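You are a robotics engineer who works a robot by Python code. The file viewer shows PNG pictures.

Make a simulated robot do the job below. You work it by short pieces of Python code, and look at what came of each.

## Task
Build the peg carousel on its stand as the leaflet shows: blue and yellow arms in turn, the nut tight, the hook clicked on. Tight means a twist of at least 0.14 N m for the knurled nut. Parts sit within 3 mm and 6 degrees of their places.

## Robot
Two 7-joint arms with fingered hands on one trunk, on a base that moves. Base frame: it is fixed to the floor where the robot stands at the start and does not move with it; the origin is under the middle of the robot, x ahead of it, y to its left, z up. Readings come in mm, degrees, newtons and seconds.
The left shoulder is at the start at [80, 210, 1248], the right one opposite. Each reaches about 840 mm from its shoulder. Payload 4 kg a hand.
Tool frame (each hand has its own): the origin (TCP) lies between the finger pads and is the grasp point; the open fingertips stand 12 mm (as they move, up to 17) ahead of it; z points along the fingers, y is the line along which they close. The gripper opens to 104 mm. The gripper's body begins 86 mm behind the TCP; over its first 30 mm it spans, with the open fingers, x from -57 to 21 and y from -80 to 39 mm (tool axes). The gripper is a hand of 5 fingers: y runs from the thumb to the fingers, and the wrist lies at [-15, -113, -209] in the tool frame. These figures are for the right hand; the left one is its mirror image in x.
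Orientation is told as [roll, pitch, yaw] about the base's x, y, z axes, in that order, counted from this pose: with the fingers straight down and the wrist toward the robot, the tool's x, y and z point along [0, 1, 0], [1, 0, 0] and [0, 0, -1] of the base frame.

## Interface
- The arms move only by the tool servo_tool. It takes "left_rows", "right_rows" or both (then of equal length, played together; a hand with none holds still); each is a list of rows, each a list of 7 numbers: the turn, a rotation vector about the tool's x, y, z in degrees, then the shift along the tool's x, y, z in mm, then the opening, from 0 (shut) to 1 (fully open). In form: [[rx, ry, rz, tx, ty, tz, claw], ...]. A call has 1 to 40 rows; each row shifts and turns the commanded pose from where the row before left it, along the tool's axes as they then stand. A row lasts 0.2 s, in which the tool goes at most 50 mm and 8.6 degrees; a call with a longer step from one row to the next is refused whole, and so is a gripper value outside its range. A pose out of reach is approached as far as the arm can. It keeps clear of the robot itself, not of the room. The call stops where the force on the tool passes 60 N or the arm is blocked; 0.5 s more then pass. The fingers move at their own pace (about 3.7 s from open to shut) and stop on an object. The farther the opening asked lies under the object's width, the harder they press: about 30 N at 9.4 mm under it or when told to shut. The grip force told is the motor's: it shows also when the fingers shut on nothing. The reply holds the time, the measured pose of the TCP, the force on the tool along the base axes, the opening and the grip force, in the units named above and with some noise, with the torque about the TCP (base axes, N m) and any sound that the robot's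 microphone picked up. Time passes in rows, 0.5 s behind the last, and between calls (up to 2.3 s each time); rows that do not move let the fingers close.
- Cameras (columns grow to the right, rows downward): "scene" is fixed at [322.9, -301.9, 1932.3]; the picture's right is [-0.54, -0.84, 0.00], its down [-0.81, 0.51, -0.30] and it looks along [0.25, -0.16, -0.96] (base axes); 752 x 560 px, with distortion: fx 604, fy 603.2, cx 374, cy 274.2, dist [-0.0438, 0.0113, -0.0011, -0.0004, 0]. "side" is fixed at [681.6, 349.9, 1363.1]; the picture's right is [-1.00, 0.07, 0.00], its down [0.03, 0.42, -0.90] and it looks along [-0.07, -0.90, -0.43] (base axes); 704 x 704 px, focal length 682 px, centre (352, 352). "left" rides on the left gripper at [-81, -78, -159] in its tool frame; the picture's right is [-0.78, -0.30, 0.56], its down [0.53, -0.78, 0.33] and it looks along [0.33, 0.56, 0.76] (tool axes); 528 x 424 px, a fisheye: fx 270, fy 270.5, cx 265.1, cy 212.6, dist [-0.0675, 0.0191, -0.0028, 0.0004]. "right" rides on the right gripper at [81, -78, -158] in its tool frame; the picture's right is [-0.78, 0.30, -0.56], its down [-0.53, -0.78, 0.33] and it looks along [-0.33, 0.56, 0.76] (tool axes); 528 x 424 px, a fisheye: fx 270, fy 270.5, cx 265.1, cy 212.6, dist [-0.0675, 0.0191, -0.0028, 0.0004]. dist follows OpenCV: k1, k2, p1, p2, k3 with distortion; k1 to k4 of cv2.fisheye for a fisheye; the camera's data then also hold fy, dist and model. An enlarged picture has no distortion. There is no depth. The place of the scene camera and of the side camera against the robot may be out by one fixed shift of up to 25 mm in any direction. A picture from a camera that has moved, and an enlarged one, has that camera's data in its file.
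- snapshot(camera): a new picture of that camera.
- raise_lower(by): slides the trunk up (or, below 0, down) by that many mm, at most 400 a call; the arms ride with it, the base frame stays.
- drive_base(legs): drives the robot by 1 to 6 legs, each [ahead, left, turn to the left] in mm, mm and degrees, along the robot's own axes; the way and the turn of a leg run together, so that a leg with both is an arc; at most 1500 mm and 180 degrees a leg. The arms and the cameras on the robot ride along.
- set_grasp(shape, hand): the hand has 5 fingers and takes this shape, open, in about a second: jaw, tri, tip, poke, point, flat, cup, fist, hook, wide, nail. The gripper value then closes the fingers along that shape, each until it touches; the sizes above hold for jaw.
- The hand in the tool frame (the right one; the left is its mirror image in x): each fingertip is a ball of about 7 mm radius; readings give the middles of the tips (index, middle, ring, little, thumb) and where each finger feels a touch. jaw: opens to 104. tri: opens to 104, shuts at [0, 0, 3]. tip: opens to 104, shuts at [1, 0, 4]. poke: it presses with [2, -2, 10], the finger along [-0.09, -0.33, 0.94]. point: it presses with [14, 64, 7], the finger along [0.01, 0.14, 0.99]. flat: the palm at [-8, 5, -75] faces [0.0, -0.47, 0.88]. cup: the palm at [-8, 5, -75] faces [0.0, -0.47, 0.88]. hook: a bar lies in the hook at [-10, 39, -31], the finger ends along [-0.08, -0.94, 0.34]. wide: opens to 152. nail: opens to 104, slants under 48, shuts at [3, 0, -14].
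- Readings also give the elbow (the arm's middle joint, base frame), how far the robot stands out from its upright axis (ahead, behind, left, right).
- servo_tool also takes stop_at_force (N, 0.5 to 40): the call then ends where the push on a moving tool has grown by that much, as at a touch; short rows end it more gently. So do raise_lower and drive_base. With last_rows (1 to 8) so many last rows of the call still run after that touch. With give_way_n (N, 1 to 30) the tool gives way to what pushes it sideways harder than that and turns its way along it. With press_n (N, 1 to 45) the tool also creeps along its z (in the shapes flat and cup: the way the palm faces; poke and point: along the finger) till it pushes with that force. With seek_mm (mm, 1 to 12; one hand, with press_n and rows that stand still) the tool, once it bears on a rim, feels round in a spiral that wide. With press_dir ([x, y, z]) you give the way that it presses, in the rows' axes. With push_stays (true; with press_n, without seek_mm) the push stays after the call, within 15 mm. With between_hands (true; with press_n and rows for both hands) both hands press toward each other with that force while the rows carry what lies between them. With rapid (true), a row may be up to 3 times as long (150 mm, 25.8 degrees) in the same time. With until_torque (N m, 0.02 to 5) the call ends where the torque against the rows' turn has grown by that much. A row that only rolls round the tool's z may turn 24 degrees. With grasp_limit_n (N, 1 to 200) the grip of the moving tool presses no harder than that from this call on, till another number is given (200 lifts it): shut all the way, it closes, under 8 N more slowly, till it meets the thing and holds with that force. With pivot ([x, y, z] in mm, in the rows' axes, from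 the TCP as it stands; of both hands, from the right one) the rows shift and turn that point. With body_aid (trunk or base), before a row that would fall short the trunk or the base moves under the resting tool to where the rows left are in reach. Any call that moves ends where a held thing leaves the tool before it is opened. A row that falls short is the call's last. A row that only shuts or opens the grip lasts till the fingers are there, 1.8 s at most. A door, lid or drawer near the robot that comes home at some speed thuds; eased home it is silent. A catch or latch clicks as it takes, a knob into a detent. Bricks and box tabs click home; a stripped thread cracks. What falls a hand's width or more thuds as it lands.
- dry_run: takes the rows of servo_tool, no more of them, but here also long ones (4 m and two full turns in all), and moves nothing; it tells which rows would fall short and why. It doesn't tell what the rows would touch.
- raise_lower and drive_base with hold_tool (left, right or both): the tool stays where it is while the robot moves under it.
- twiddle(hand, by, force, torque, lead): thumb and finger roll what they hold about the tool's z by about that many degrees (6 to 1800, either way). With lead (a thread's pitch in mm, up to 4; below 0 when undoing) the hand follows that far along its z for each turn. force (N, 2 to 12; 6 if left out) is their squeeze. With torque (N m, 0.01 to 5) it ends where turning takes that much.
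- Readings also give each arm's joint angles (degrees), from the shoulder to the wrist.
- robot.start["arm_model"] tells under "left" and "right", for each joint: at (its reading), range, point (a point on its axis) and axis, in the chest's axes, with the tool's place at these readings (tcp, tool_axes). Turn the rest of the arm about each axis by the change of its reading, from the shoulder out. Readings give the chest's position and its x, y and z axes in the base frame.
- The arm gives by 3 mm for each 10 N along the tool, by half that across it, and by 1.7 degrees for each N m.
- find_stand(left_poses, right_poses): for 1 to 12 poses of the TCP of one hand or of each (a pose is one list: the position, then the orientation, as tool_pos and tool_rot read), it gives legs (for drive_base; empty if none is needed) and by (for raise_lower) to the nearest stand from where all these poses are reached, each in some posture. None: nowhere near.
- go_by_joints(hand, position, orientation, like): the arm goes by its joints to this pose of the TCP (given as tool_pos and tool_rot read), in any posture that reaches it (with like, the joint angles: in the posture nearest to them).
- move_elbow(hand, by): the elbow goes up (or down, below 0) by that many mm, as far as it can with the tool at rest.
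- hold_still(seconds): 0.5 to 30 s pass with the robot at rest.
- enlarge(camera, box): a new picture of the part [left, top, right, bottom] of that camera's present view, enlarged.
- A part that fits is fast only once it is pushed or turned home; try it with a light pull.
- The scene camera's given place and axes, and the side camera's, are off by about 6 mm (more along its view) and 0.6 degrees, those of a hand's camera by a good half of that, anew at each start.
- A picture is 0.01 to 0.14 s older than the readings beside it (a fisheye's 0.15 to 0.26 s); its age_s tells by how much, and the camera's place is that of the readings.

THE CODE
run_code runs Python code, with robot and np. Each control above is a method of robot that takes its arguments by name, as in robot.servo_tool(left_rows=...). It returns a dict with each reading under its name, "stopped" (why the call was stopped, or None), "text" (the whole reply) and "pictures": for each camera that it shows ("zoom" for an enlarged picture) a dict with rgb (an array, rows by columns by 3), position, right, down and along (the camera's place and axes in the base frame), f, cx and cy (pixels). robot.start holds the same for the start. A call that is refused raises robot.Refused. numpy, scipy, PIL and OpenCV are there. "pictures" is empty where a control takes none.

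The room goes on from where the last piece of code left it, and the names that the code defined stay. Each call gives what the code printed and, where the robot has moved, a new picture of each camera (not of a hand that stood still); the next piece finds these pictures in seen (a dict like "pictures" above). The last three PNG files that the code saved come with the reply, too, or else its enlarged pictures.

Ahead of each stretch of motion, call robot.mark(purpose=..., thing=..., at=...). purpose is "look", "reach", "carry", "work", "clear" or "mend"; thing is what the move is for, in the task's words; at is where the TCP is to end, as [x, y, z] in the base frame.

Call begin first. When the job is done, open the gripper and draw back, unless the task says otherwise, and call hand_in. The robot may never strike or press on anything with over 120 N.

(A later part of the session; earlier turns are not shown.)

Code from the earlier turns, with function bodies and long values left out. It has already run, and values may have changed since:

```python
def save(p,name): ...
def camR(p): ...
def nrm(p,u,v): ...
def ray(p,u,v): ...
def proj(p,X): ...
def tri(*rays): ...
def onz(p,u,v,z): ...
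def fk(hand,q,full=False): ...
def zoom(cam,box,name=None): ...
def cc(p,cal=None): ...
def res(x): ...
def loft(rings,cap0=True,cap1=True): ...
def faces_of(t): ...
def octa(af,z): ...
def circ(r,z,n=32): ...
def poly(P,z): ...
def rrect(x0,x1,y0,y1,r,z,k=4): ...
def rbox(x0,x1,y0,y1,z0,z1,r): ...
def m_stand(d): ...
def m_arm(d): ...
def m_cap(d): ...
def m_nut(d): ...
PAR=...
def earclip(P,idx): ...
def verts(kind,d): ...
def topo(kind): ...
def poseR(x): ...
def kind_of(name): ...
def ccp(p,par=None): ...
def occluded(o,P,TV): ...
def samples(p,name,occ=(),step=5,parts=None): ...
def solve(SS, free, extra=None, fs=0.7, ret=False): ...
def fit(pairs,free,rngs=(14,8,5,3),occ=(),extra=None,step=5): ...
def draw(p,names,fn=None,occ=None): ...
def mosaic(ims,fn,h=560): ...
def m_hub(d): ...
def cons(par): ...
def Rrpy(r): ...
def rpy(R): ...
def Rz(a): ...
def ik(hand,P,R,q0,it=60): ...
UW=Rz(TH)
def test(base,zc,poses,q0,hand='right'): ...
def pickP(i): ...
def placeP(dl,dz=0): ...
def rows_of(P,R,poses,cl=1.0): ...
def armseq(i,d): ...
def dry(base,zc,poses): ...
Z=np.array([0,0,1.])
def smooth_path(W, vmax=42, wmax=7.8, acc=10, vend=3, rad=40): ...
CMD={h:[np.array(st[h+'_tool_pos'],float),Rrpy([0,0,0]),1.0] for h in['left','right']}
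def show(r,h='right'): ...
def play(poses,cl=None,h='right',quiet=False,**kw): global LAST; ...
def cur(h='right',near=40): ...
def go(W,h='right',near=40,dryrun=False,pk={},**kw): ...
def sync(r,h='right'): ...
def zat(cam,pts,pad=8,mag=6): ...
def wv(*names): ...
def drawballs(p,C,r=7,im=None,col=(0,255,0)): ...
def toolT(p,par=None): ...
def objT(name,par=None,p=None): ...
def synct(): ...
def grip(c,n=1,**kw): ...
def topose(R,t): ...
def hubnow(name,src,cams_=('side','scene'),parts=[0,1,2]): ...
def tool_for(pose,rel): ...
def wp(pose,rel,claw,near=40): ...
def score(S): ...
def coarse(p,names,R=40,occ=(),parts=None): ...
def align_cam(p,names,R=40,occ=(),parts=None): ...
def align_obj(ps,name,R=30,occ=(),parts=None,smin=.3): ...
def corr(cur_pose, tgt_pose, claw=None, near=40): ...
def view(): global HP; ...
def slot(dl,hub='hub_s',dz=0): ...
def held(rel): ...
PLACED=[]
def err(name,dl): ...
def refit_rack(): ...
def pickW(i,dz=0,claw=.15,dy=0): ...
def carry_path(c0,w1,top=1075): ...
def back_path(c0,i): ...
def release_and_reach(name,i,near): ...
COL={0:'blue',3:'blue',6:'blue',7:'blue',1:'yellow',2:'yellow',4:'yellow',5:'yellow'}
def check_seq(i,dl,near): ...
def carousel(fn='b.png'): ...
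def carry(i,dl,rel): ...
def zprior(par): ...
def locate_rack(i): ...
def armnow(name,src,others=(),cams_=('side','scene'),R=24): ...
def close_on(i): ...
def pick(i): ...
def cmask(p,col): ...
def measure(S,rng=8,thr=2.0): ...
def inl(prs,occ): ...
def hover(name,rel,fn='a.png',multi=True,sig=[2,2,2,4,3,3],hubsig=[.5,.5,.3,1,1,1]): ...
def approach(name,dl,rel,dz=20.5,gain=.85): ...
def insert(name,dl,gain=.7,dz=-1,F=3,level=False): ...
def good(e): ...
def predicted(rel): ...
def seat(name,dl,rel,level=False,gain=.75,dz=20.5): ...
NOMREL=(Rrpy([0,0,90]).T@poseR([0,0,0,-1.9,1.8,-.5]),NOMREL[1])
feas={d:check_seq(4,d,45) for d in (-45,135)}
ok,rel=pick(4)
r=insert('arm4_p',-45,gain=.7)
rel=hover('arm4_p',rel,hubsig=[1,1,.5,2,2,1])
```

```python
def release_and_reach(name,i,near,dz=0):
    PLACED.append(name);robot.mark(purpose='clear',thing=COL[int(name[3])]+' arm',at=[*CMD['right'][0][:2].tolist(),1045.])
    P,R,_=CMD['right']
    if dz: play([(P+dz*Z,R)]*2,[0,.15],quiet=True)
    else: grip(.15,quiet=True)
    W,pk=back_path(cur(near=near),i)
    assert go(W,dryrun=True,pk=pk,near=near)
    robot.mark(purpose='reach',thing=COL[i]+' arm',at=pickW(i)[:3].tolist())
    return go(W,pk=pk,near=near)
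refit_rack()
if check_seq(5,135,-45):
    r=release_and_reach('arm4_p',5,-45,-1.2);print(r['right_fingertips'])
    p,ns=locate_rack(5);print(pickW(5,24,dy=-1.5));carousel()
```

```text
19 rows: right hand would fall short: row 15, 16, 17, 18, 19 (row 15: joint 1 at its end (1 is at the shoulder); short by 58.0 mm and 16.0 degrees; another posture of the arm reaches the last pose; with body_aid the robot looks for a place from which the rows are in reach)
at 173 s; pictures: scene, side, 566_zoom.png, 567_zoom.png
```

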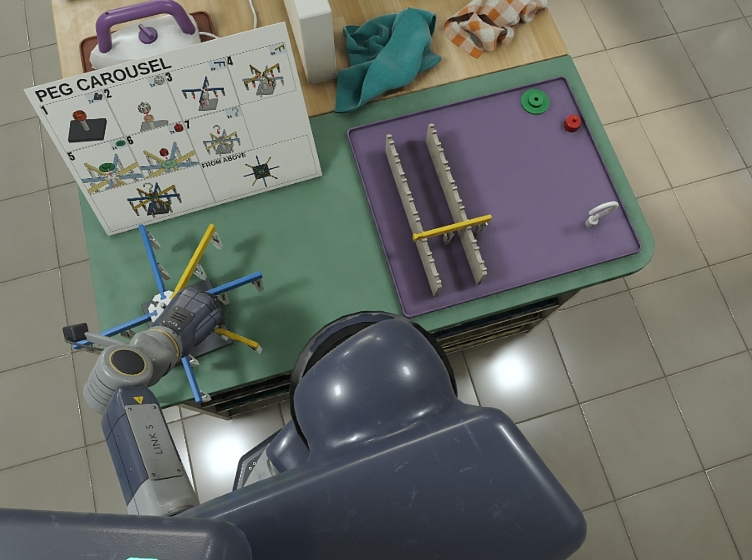

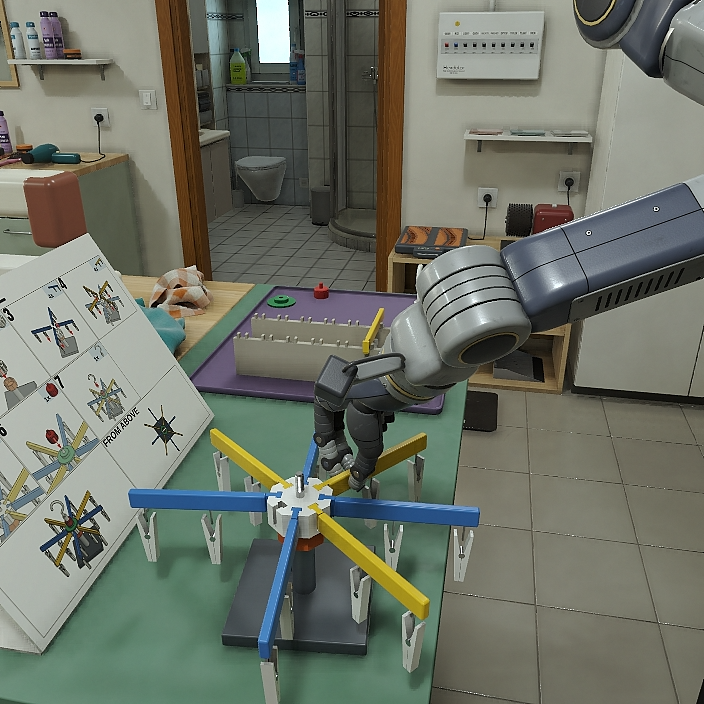

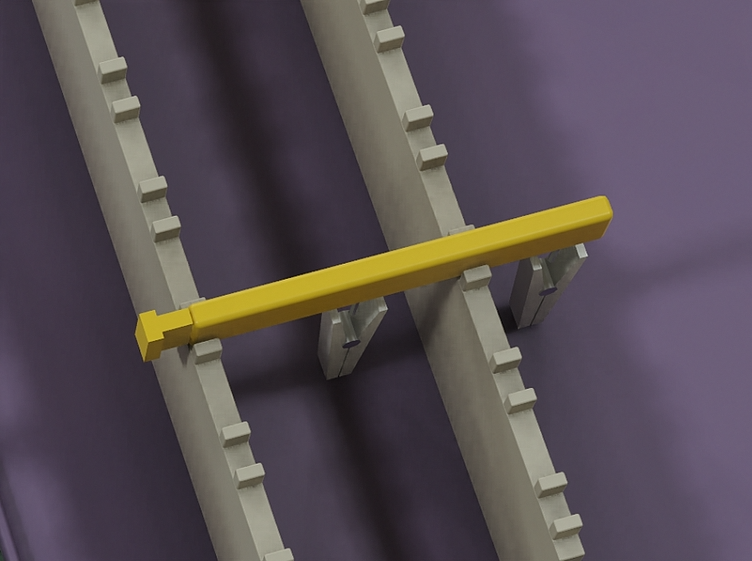

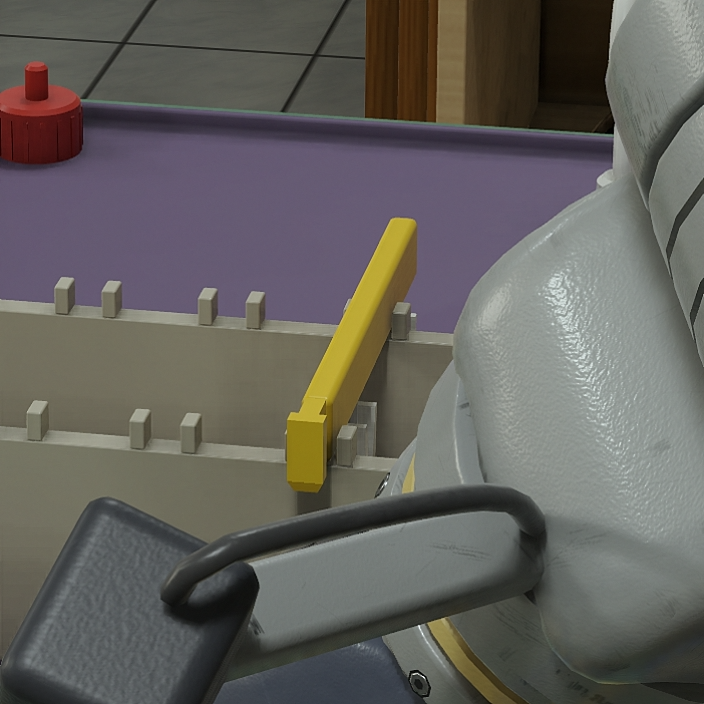

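```python
def carry_path2(c0,w1,um,fy,fw=.5,top=1075):
    m=c0+(w1-c0)*fw;m[2]=top;m[5]=c0[5]+(w1[5]-c0[5])*fy;u=UW.T@m[:3];u[0]=um;m[:3]=UW@u
    a=np.r_[c0[:2],1052,c0[3:]];b=w1.copy();b[2]=top
    return [a,m,b,w1],dict(rad=[0,30,200,min(40,top-w1[2]-5),0],vmax=42,wmax=8.2,acc=8,vend=2)
for um,fy in [(820,.5),(820,.3),(800,.15),(850,.35)]:
    W1,_=back_path(cur(near=-45),5);w1=wp(slot(135,dz=26),NOMREL,0,near=135);W2,_=carry_path2(pickW(5),w1,um,fy)
    print(um,fy,end=' ');go(W1+[pickW(5)]+W2+[wp(slot(135),NOMREL,0,near=135)],dryrun=True,near=-45,pk=dict(vmax=48,wmax=9,acc=40,vend=12))
```

```text
820 0.5 32 rows: right hand would fall short: row 24, 25, 26, 27, 28, 29, 30, 31, 32 (row 24: joint 1, 2 at its end (1 is at the shoulder); short by 34.0 mm and 8.0 degrees; another posture of the arm reaches the last pose; with body_aid the robot looks for a place from which the rows are in reach)
820 0.3 32 rows: right hand would fall short: row 22, 23, 24, 25, 26, 27, 28, 29, 30, 31, 32 (row 22: joint 1 at its end (1 is at the shoulder); short by 6.0 mm and 2.0 degrees; another posture of the arm reaches the last pose; with body_aid the robot looks for a place from which the rows are in reach)
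800 0.15 35 rows: right hand would fall short: row 24, 25, 26, 27, 28, 29, 30, 31, 32, 33, 34, 35 (row 24: joint 1 at its end (1 is at the shoulder); short by 4.0 mm and 1.0 degrees; another posture of the arm reaches the last pose; with body_aid the robot looks for a place from which the rows are in reach)
850 0.35 32 rows: right hand would fall short: row 22, 23, 24, 25, 26, 27, 28, 29, 30, 31, 32 (row 22: joint 1, 2 at its end (1 is at the shoulder); short by 21.0 mm and 6.0 degrees; another posture of the arm reaches the last pose; with body_aid the robot looks for a place from which the rows are in reach)
at 173 s; pictures: scene, side
```

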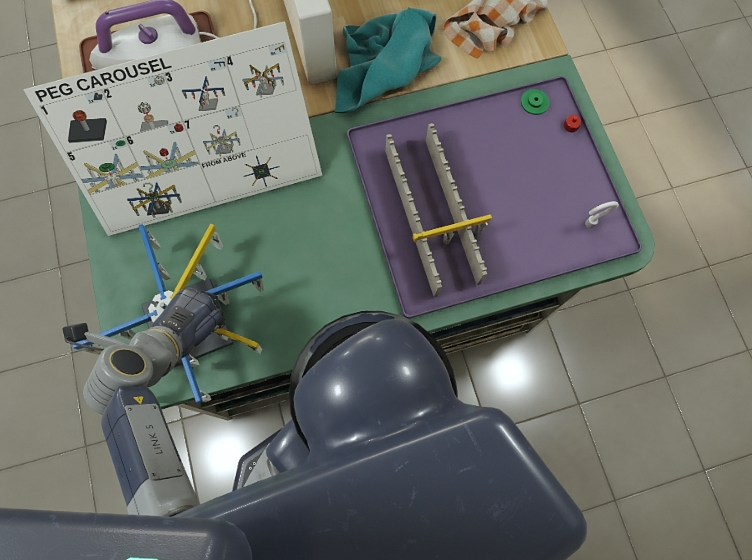

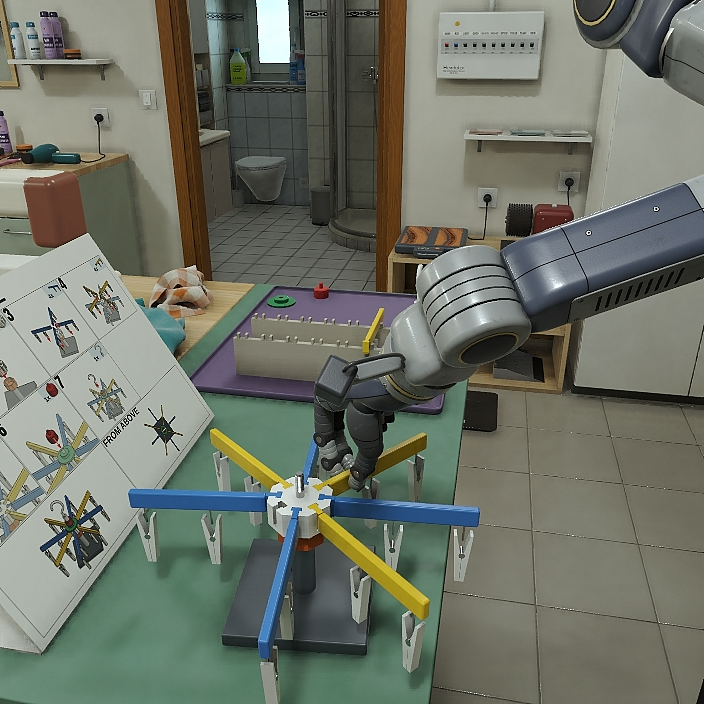

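```python
def back_path2(c0,i,um,fy,fw=.5,zm=1030):
    w1=pickW(i,24,dy=-1.5);m=c0+(w1-c0)*fw;m[2]=zm;m[5]=c0[5]+(w1[5]-c0[5])*fy;u=UW.T@m[:3];u[0]=um;m[:3]=UW@u
    a=np.r_[c0[:2],1035,c0[3:]];b=w1.copy();b[2]=1000
    return [a,m,b,w1],dict(rad=[0,25,200,30,0],vmax=45,wmax=8.2,acc=10,vend=2.5)
for um,fy in [(800,.5),(800,1.),(760,0.),(860,.7),(735,1.2)]:
    W1,_=back_path2(cur(near=-45),5,um,fy);w1=wp(slot(135,dz=26),NOMREL,0,near=135);W2,_=carry_path2(pickW(5),w1,790,.5)
    print(um,fy,end=' ');go(W1+[pickW(5)]+W2+[wp(slot(135),NOMREL,0,near=135)],dryrun=True,near=-45,pk=dict(vmax=48,wmax=9,acc=40,vend=12))
```

```text
800 0.5 32 rows: right hand would fall short: row 24, 25, 26, 27, 28, 29, 30, 31, 32 (row 24: joint 1 at its end (1 is at the shoulder); short by 13.0 mm and 4.0 degrees; another posture of the arm reaches the last pose; with body_aid the robot looks for a place from which the rows are in reach)
800 1.0 32 rows: right hand would fall short: row 24, 25, 26, 27, 28, 29, 30, 31, 32 (row 24: joint 1 at its end (1 is at the shoulder); short by 13.0 mm and 4.0 degrees; another posture of the arm reaches the last pose; with body_aid the robot looks for a place from which the rows are in reach)
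760 0.0 31 rows: right hand would fall short: row 23, 24, 25, 26, 27, 28, 29, 30, 31 (row 23: joint 1 at its end (1 is at the shoulder); short by 10.0 mm and 3.0 degrees; another posture of the arm reaches the last pose; with body_aid the robot looks for a place from which the rows are in reach)
860 0.7 33 rows: every row is in reach
735 1.2 32 rows: right hand would fall short: row 24, 25, 26, 27, 28, 29, 30, 31, 32 (row 24: joint 1 at its end (1 is at the shoulder); short by 15.0 mm and 4.0 degrees; another posture of the arm reaches the last pose; with body_aid the robot looks for a place from which the rows are in reach)
at 173 s; pictures: scene, side
```

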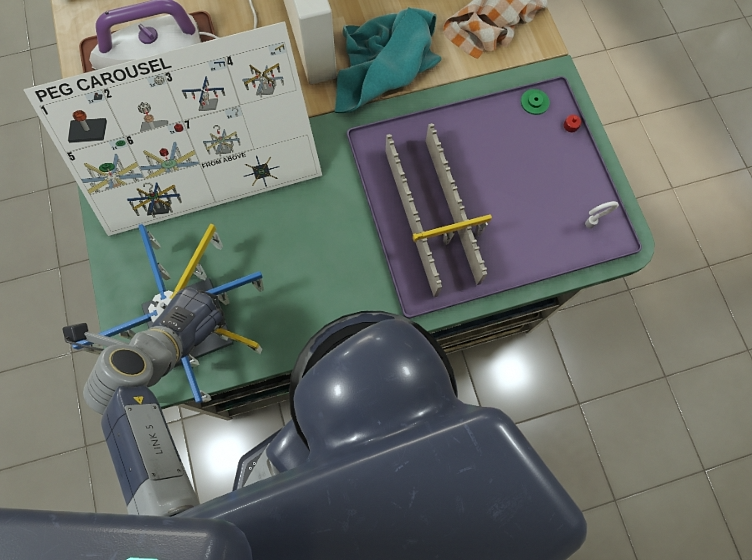

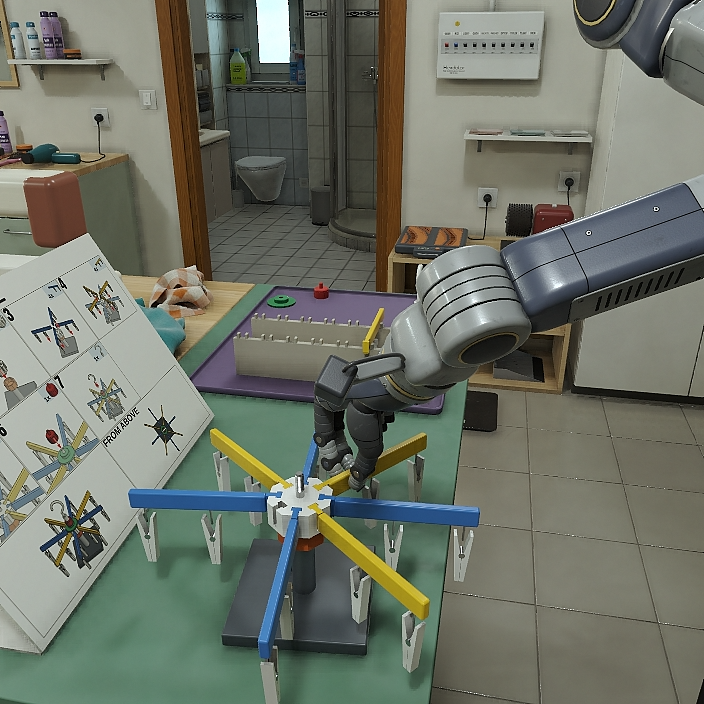

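```python
back_path_old=back_path
back_path=lambda c0,i: back_path2(c0,i,860,.7)
r=release_and_reach('arm4_p',5,-45,-1.2);print(r['right_fingertips'])
p,ns=locate_rack(5);print(pickW(5,24,dy=-1.5));carousel()
for um,fy in [(790,.5),(820,.5),(780,.7)]:
    w1=wp(slot(135,dz=26),NOMREL,0,near=135);W2,_=carry_path2(pickW(5),w1,um,fy)
    print(um,fy,end=' ');go([pickW(5)]+W2+[wp(slot(135),NOMREL,0,near=135)],dryrun=True,near=0,pk=dict(vmax=42,wmax=8.2,acc=12,vend=4,rad=[0,3,30,200,40,5,0]))
```

```text
18 rows: every row is in reach
t 178.0 stop: None pos [576.3, -629.7, 967.3] rot [-0.2, -0.2, -16.4] F [0.5, -0.6, -0.3] T [-0.01, 0.0, 0.0] w 15.3 ff 0.1
   cmd [ 576.02 -629.21  966.6 ] [  0.     0.   -16.41] q [-7.0, 17.5, 92.4, 100.0, 16.8, -84.3, -67.4] elbow [440.3, -319.5, 1109.6]
    right joints allow a turn about the tool's z of : [80.0, -60.0]
[[10.1, 14.3, 3.9], [-8.0, 14.5, 3.8], [-25.5, -6.4, -55.8], [-36.4, -9.1, -62.5], [0.3, -16.4, 2.4]]
(array([ 2., -6.]), 0.56) [('right', 'arm5', 199, 0.16)]
true tool [ 577.12 -630.28  968.53] [  0.    -0.2  -16.39] minus reading [ 0.82 -0.58  1.23]
[ 576.02 -629.21  966.6     0.      0.    -16.41    0.15]
hub [ 686.95 -174.08  983.97    0.12   -0.09   -9.22]
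arm7_p in slot axes (out, across, up, roll, pitch, yaw): [-0.13  0.36 -0.06  0.1   1.72  0.04] foot [ -0.67   0.39 -18.05]
arm6_p in slot axes (out, across, up, roll, pitch, yaw): [-0.16 -0.28 -0.14  0.41  2.17 -0.17] foot [ -0.83  -0.14 -18.13]
arm3_p in slot axes (out, across, up, roll, pitch, yaw): [-0.06 -0.02 -0.26 -0.27  1.63  0.  ] foot [ -0.57  -0.11 -18.25]
arm0_p in slot axes (out, across, up, roll, pitch, yaw): [-0.11 -0.22 -0.15 -0.04  1.74  0.03] foot [ -0.66  -0.24 -18.14]
arm1_p in slot axes (out, across, up, roll, pitch, yaw): [-0.23 -0.38 -0.17 -0.25  1.63  0.08] foot [ -0.74  -0.47 -18.17]
arm2_p in slot axes (out, across, up, roll, pitch, yaw): [-0.03  0.02 -0.19 -0.13  1.6  -0.01] foot [ -0.53  -0.02 -18.18]
arm4_p in slot axes (out, across, up, roll, pitch, yaw): [-0.12 -0.11 -0.07  0.48  0.69 -0.  ] foot [ -0.34   0.05 -18.07]
790 0.5 26 rows: every row is in reach
820 0.5 26 rows: every row is in reach
780 0.7 27 rows: every row is in reach
at 178 s; pictures: scene, right, side, b.png
```

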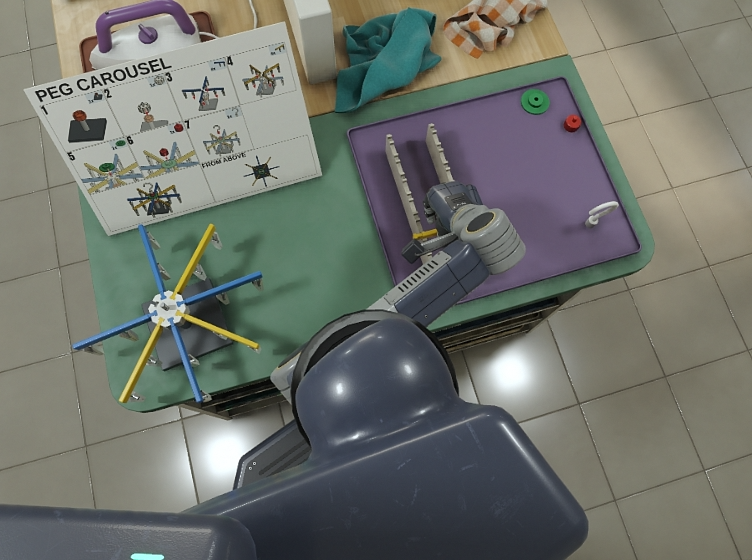

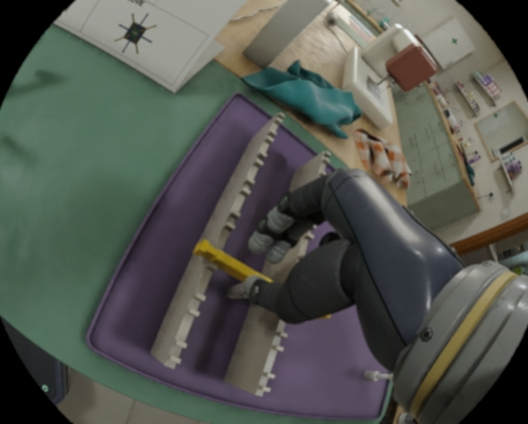

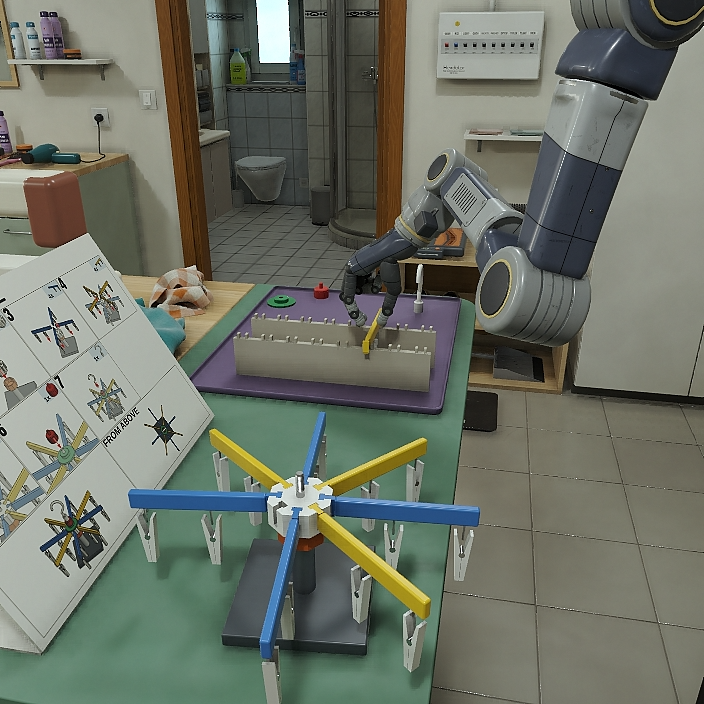

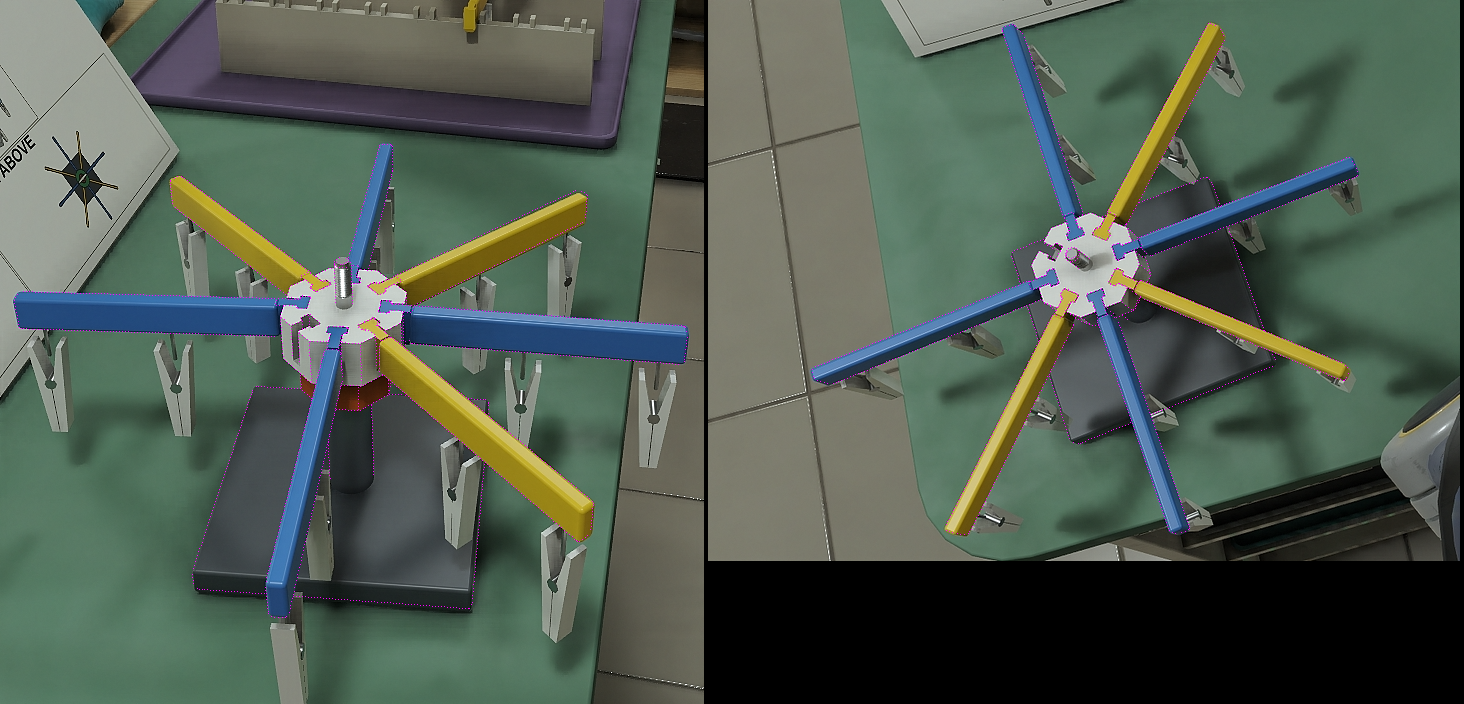

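```python
carry_path=lambda c0,w1: carry_path2(c0,w1,800,.5)
ok,rel=pick(5);print(ok)
if ok: rel=carry(5,135,predicted(rel))
```

```text
t 179.3 stop: None pos [576.3, -629.1, 940.7] rot [-0.1, -0.2, -16.4] F [-0.5, 0.1, -0.1] T [-0.01, 0.01, 0.01] w 15.3 ff 0.0
   cmd [ 577.45 -629.64  942.6 ] [  0.     0.   -16.41] q [-10.9, 16.1, 96.3, 96.0, 18.4, -79.6, -68.9] elbow [431.4, -312.0, 1106.9]
    right joints allow a turn about the tool's z of : [90.0, -70.0]
(array([-2., -4.]), 0.52) [('right', 'arm5', 188, 0.22)]
true tool [ 577.61 -630.54  941.99] [ -0.15  -0.16 -16.46] minus reading [ 1.31 -1.44  1.29]
 want [ 577.45 -629.64  942.6     0.      0.    -16.41    0.15]
t 181.9 stop: None pos [576.4, -627.6, 941.5] rot [-0.2, -0.3, -16.4] F [1.1, -1.0, 1.1] T [-0.05, 0.0, 0.0] w 1.9 ff 9.8
   cmd [ 577.49 -629.82  942.48] [ -0.15  -0.16 -16.46] q [-11.6, 16.1, 97.0, 96.2, 18.5, -79.6, -68.9] elbow [430.1, -314.9, 1110.5]
    right_mean force : [1.17, -0.27, -0.03]
    right_touch : [[8.0, 2.8, 4.0], [-9.1, 4.0, 4.9], None, None, [-1.4, -5.8, 2.3]]
    right joints allow a turn about the tool's z of : [90.0, -70.0]
[[7.9, 7.5, 4.6], [-8.2, 8.4, 5.4], [-25.4, -5.0, -64.8], [-36.8, -5.6, -70.1], [-1.0, -10.7, 2.3]]
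(array([ 0., -6.]), 0.4) [('side', 'arm5_g', 135, 0.12), ('scene', 'arm5_g', 89, 0.12), ('right', 'arm5_g', 166, 0.15)] 
 pose [ 587.64 -591.04  947.19   -0.4     0.14 -106.04]
 in hand [39.29 -0.   -5.03] [-0.62  0.32  0.39]
true tool [ 576.54 -628.75  942.28] [ -0.18  -0.22 -16.43] minus reading [ 0.14 -1.15  0.78]
True
27 rows: every row is in reach
t 187.8 stop: None pos [732.9, -139.6, 1003.5] rot [-2.0, -2.0, 126.1] F [1.0, 0.5, -0.3] T [-0.01, -0.03, -0.04] w 2.4 ff 10.7
   cmd [ 734.36 -139.48 1004.34] [ -1.97  -1.91 126.31] q [-7.8, 39.7, -7.2, 57.4, 43.5, -105.4, -101.5] elbow [526.2, -320.4, 1153.7]
    right_touch : [[8.2, 2.6, 3.0], [-8.6, 2.7, 3.8], None, None, [-0.9, -5.6, 2.7]]
    right joints allow a turn about the tool's z of : [280.0, -90.0]
[[7.9, 7.5, 4.6], [-9.2, 8.0, 4.3], [-24.8, -4.1, -64.8], [-36.8, -5.6, -70.1], [-1.0, -10.7, 2.3]]
[360, 360, 360, 360, 360, 360, 360, 360, 360, 360, 208, 208, 207, 205, 193, 191, 177, 170, 119, 68, 67]
[(128, 0.35), (92, 0.27), (248, 0.16), (95, 0.18), (143, 0.18), (561, 0.14), (765, 0.13), (442, 0.14), (199, 0.23)] 
 pose [ 704.63 -162.67 1008.99    1.12   -0.61   34.64] sd [0.03 0.05 0.05 0.2  0.04 0.04] 
 hub [ 686.95 -174.11  983.95    0.11   -0.07   -9.23]
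 in hand [39.57  0.42 -7.06] [-0.85  1.29 -1.42]
true tool [ 736.91 -139.42 1003.27] [ -1.95  -1.93 126.08] minus reading [ 4.01  0.18 -0.23]
 in slot axes (out, across, up, roll, pitch, yaw): [ 1.84 -1.04 25.    1.09 -0.48 -1.13] foot [ 1.99 -0.7   7.  ]
at 188 s; pictures: scene, right, side, a.png
```

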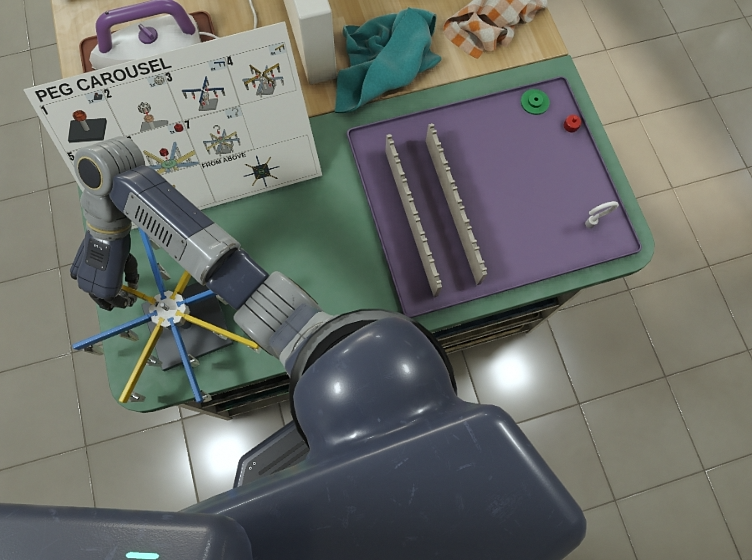

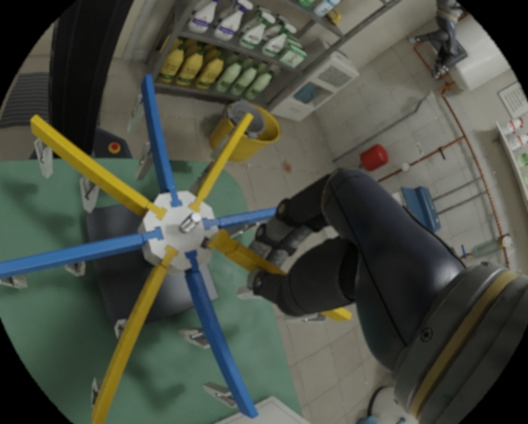

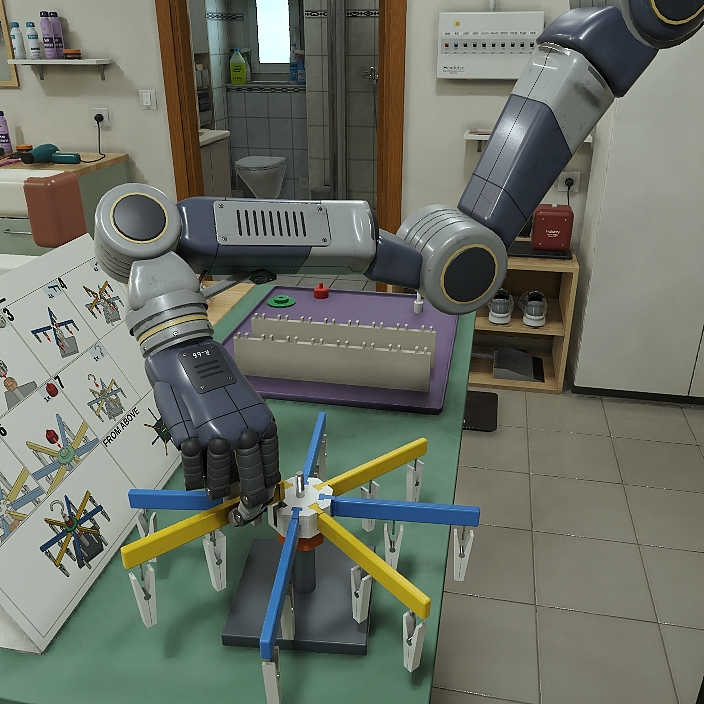

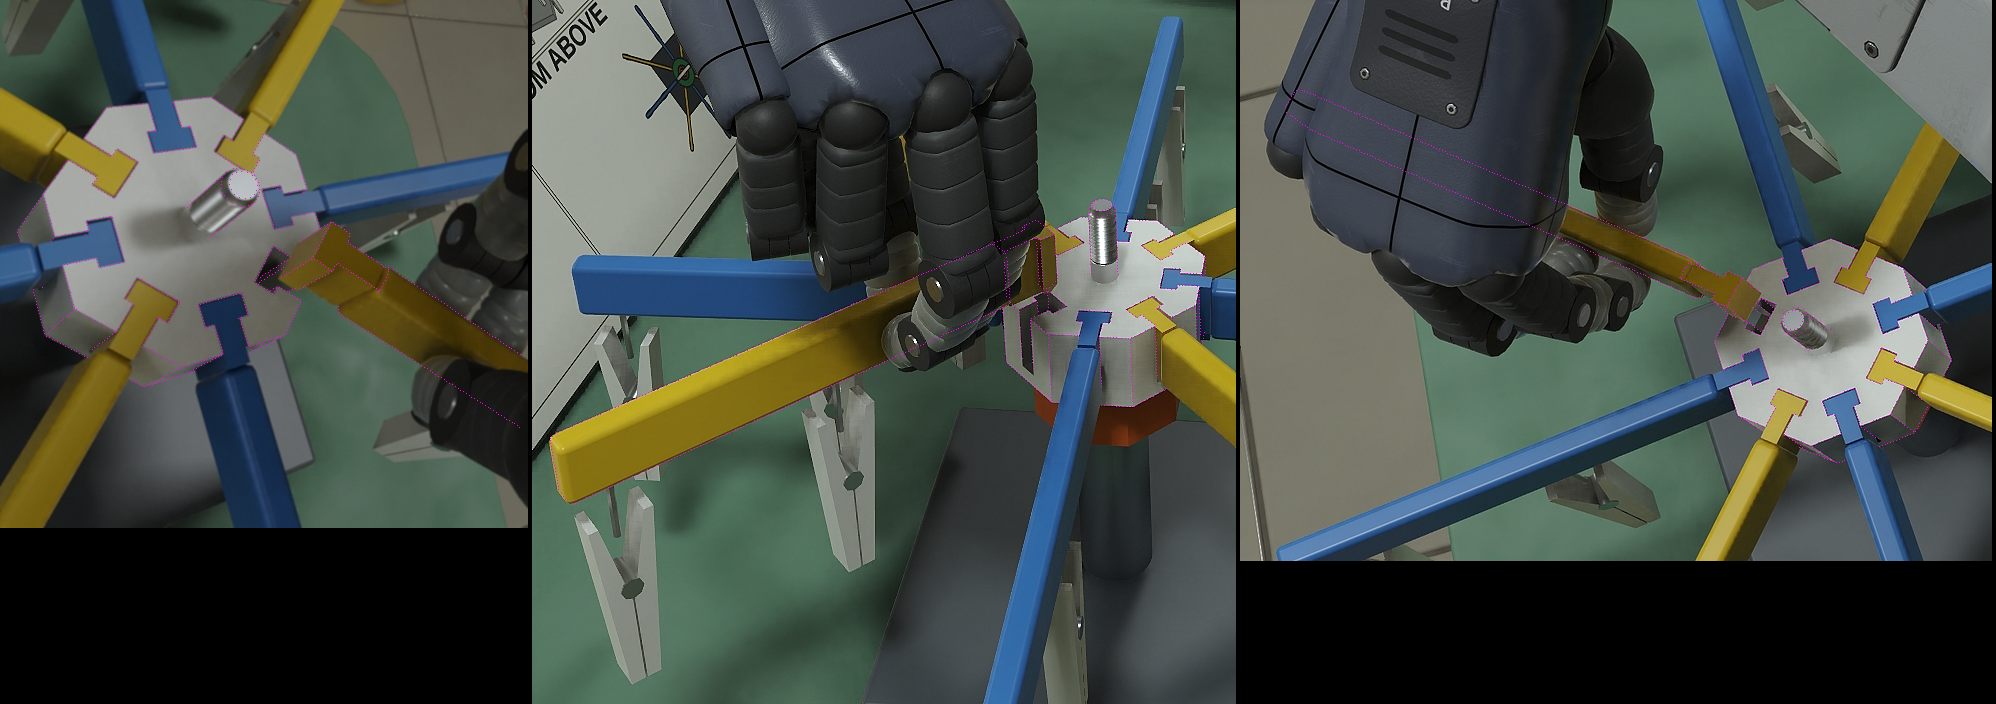

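```python
rel,ok=seat('arm5_p',135,rel);print(ok)
```

```text
t 188.9 stop: None pos [731.5, -138.4, 997.0] rot [-1.3, -1.3, 127.6] F [0.2, 0.4, 0.4] T [0.02, 0.05, 0.0] w 2.4 ff 9.7
   cmd [ 734.91 -139.07  998.43] [ -1.44  -0.84 127.2 ] q [-8.1, 39.8, -8.0, 56.5, 43.0, -105.4, -102.5] elbow [530.1, -321.4, 1153.1]
    right_touch : [[7.4, 2.9, 3.2], [-8.8, 2.5, 3.3], None, None, [-0.6, -5.3, 2.5]]
    right joints allow a turn about the tool's z of : [280.0, -90.0]
[351, 351]
[(140, 0.43), (94, 0.26), (246, 0.2), (94, 0.29), (138, 0.22), (558, 0.14), (711, 0.13), (429, 0.15), (194, 0.16)] 
 pose [ 702.47 -163.08 1004.42    0.39   -0.14   36.15] sd [0.03 0.05 0.06 0.22 0.05 0.04] 
 hub [ 686.95 -174.13  983.93    0.12   -0.05   -9.24]
 in hand [39.52  0.34 -7.05] [-0.94  1.28 -1.39]
true tool [ 734.06 -139.05  998.37] [ -1.45  -1.3  127.56] minus reading [ 2.56 -0.65  1.37]
 in slot axes (out, across, up, roll, pitch, yaw): [-0.15 -0.09 20.45  0.35 -0.01  0.39] foot [-0.15  0.02  2.45]
t 191.2 stop: stopped in row 9 (right hand): the force on the tool changed by as much as was asked; the commanded pose now lies on the row's line, as far along as the tool got pos [732.6, -139.1, 984.4] rot [-1.6, -0.8, 127.0] F [0.7, 1.8, 0.0] T [0.0, 0.01, 0.0] w 2.4 ff 10.2
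   cmd [ 732.6 -139.1  984.4] [ -1.6  -0.8 127. ] q [-8.1, 39.1, -8.3, 55.2, 42.4, -103.3, -103.4] elbow [524.6, -323.6, 1152.9]
    right_touch : [[8.2, 3.4, 3.6], [-7.8, 3.3, 4.4], None, None, [-2.2, -4.8, 3.1]]
    right joints allow a turn about the tool's z of : [280.0, -80.0]
    stopped in row 9 (right hand) : the force on the tool changed by as much as was asked; the commanded pose now lies on the row's line, as far along as the tool got
[[9.5, 8.0, 4.2], [-8.2, 7.9, 5.5], [-24.8, -4.1, -64.8], [-36.8, -5.6, -70.1], [-1.0, -10.7, 2.3]]
[327, 327, 327, 327, 327, 327, 327, 327, 327, 327, 327, 219, 180, 178, 177, 173, 161, 112, 105, 61, 59]
[(136, 0.37), (79, 0.17), (221, 0.16), (103, 0.49), (105, 0.21), (603, 0.14), (667, 0.18), (441, 0.18), (200, 0.19)] 
 pose [ 702.61 -162.6   992.96   -2.      2.72   36.18] sd [0.04 0.05 0.06 0.23 0.05 0.05] 
 hub [ 686.66 -174.49  984.      0.34   -0.22   -8.94]
 in hand [39.31  0.67 -9.45] [-2.84  4.2  -0.81]
true tool [ 734.52 -139.24  984.53] [ -1.49  -0.82 127.01] minus reading [ 1.92 -0.14  0.13]
 in slot axes (out, across, up, roll, pitch, yaw): [ 0.7   0.24  8.83 -2.09  3.12  0.12] foot [-0.28 -0.42 -9.13]
False
at 191 s; pictures: scene, right, side, a.png
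```

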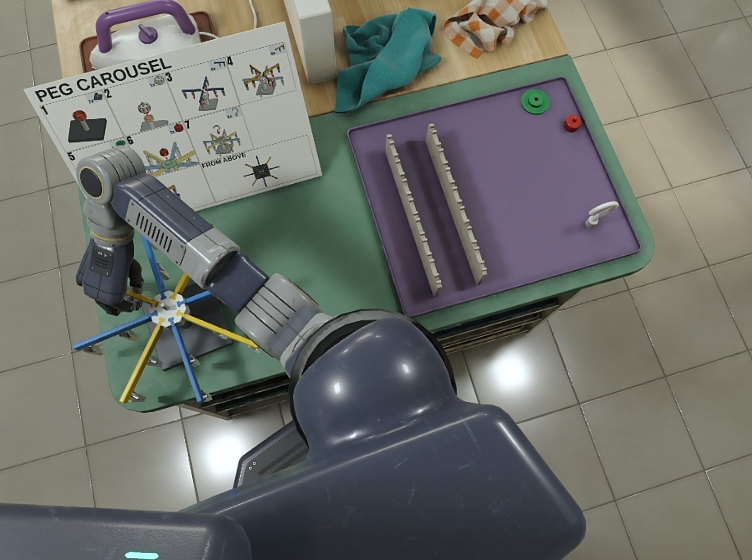

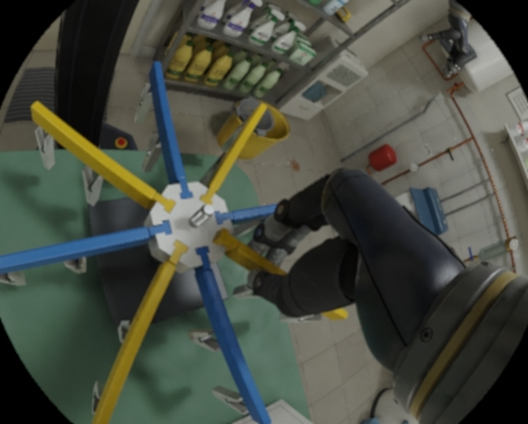

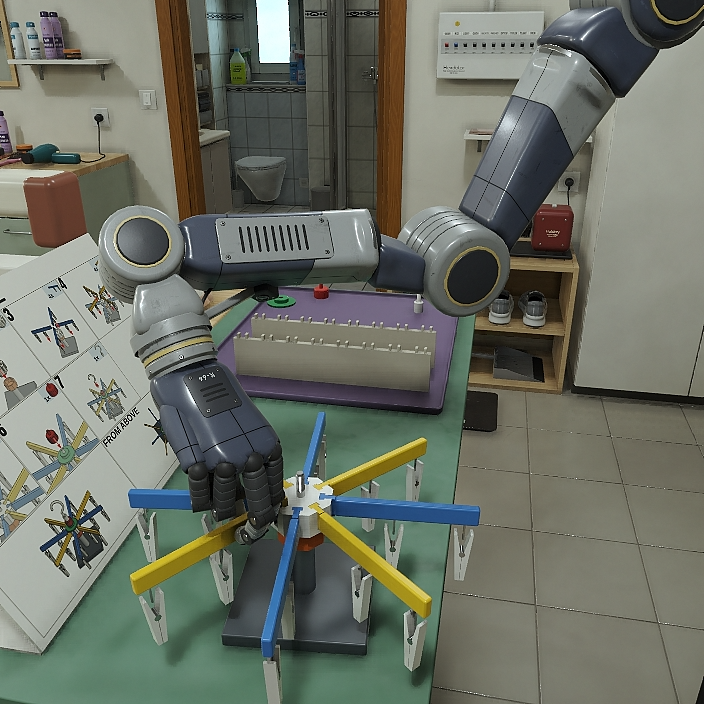

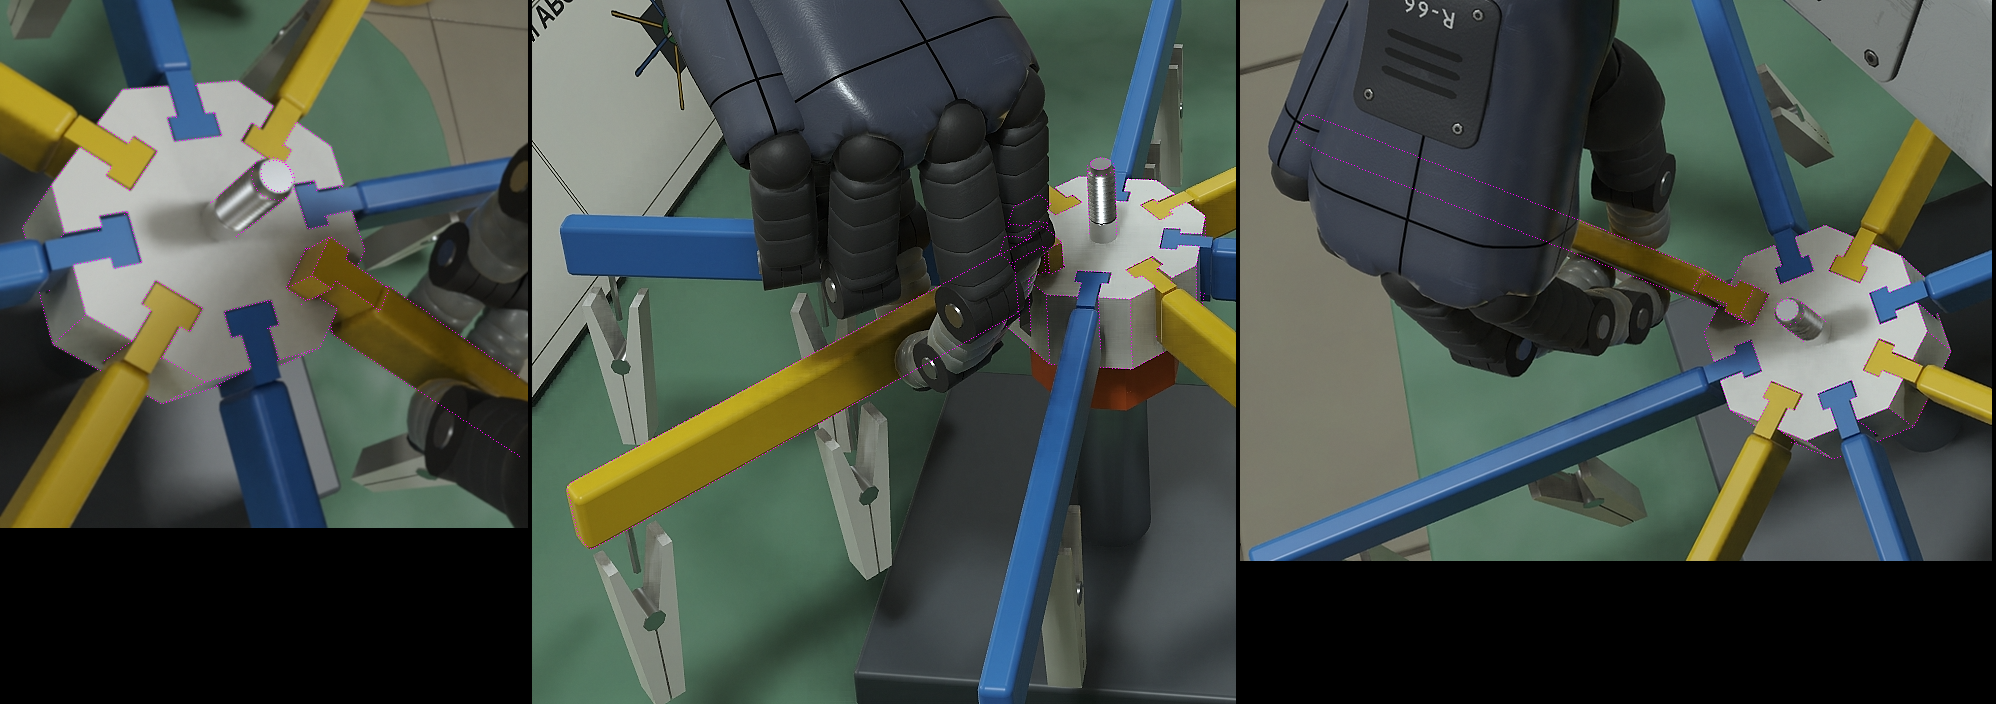

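```python
robot.mark(purpose='work',thing='yellow arm',at=corr(PAR['arm5_p'],slot(135,'hub_L'),near=135)[:3].tolist())
k=np.r_[poseR(slot(135,'hub_L'))@[.7,0,0],-1,0,0]
W=[corr(PAR['arm5_p'],slot(135,'hub_L',dz=7.3)+k,near=135),corr(PAR['arm5_p'],slot(135,'hub_L',dz=0)+k+[0,0,0,0,1,0],near=135)]
print(cur(near=135),*W,sep='\n')
r=go(W,pk=dict(vmax=2,wmax=1.2,acc=2,vend=1.,rad=1),stop_at_force=4,near=135)
rel=hover('arm5_p',rel,hubsig=[1,1,.5,2,2,1]);e=err('arm5_p',135)
```

```text
[ 734.52 -139.24  984.53   -1.49   -0.82  127.01    0.  ]
[ 735.51 -139.02  984.69   -4.23   -1.77  126.51    0.  ]
[ 735.42 -139.1   976.7    -3.23   -1.79  126.47    0.  ]
t 193.0 stop: None pos [731.8, -137.3, 978.7] rot [-3.1, -1.4, 126.4] F [1.7, 0.9, 2.6] T [-0.01, 0.0, 0.01] w 3.7 ff 9.8
   cmd [ 735.42 -139.1   976.7 ] [ -3.23  -1.79 126.47] q [-7.7, 37.8, -7.8, 55.8, 42.9, -101.7, -104.8] elbow [517.9, -324.7, 1149.3]
    right_touch : [[7.7, 2.6, 3.9], [-8.3, 2.6, 3.6], None, None, [-1.0, -5.0, 3.2]]
    right joints allow a turn about the tool's z of : [280.0, -80.0]
[303, 303, 303, 303, 303, 303, 303, 266, 242, 241, 205, 202, 172, 172, 172, 163, 162, 89, 79, 37, 37]
[(119, 0.35), (67, 0.15), (208, 0.09), (83, 0.3), (63, 0.22), (662, 0.18), (643, 0.16), (461, 0.19), (195, 0.17)] 
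 pose [ 703.86 -161.92  988.45   -0.41    4.29   36.45] sd [0.07 0.06 0.07 0.26 0.05 0.05] 
 hub [ 687.72 -173.55  984.36   -1.35    1.23   -8.69]
 in hand [ 38.3   -0.19 -12.21] [-1.9   7.45 -0.01]
true tool [ 734.89 -138.43  978.38] [ -3.16  -1.48 126.45] minus reading [ 3.09 -1.13 -0.32]
 in slot axes (out, across, up, roll, pitch, yaw): [ 0.5  -0.19  4.71 -0.33  2.47  0.13] foot [ -0.27  -0.29 -13.27]
at 193 s; pictures: scene, right, side, a.png
```

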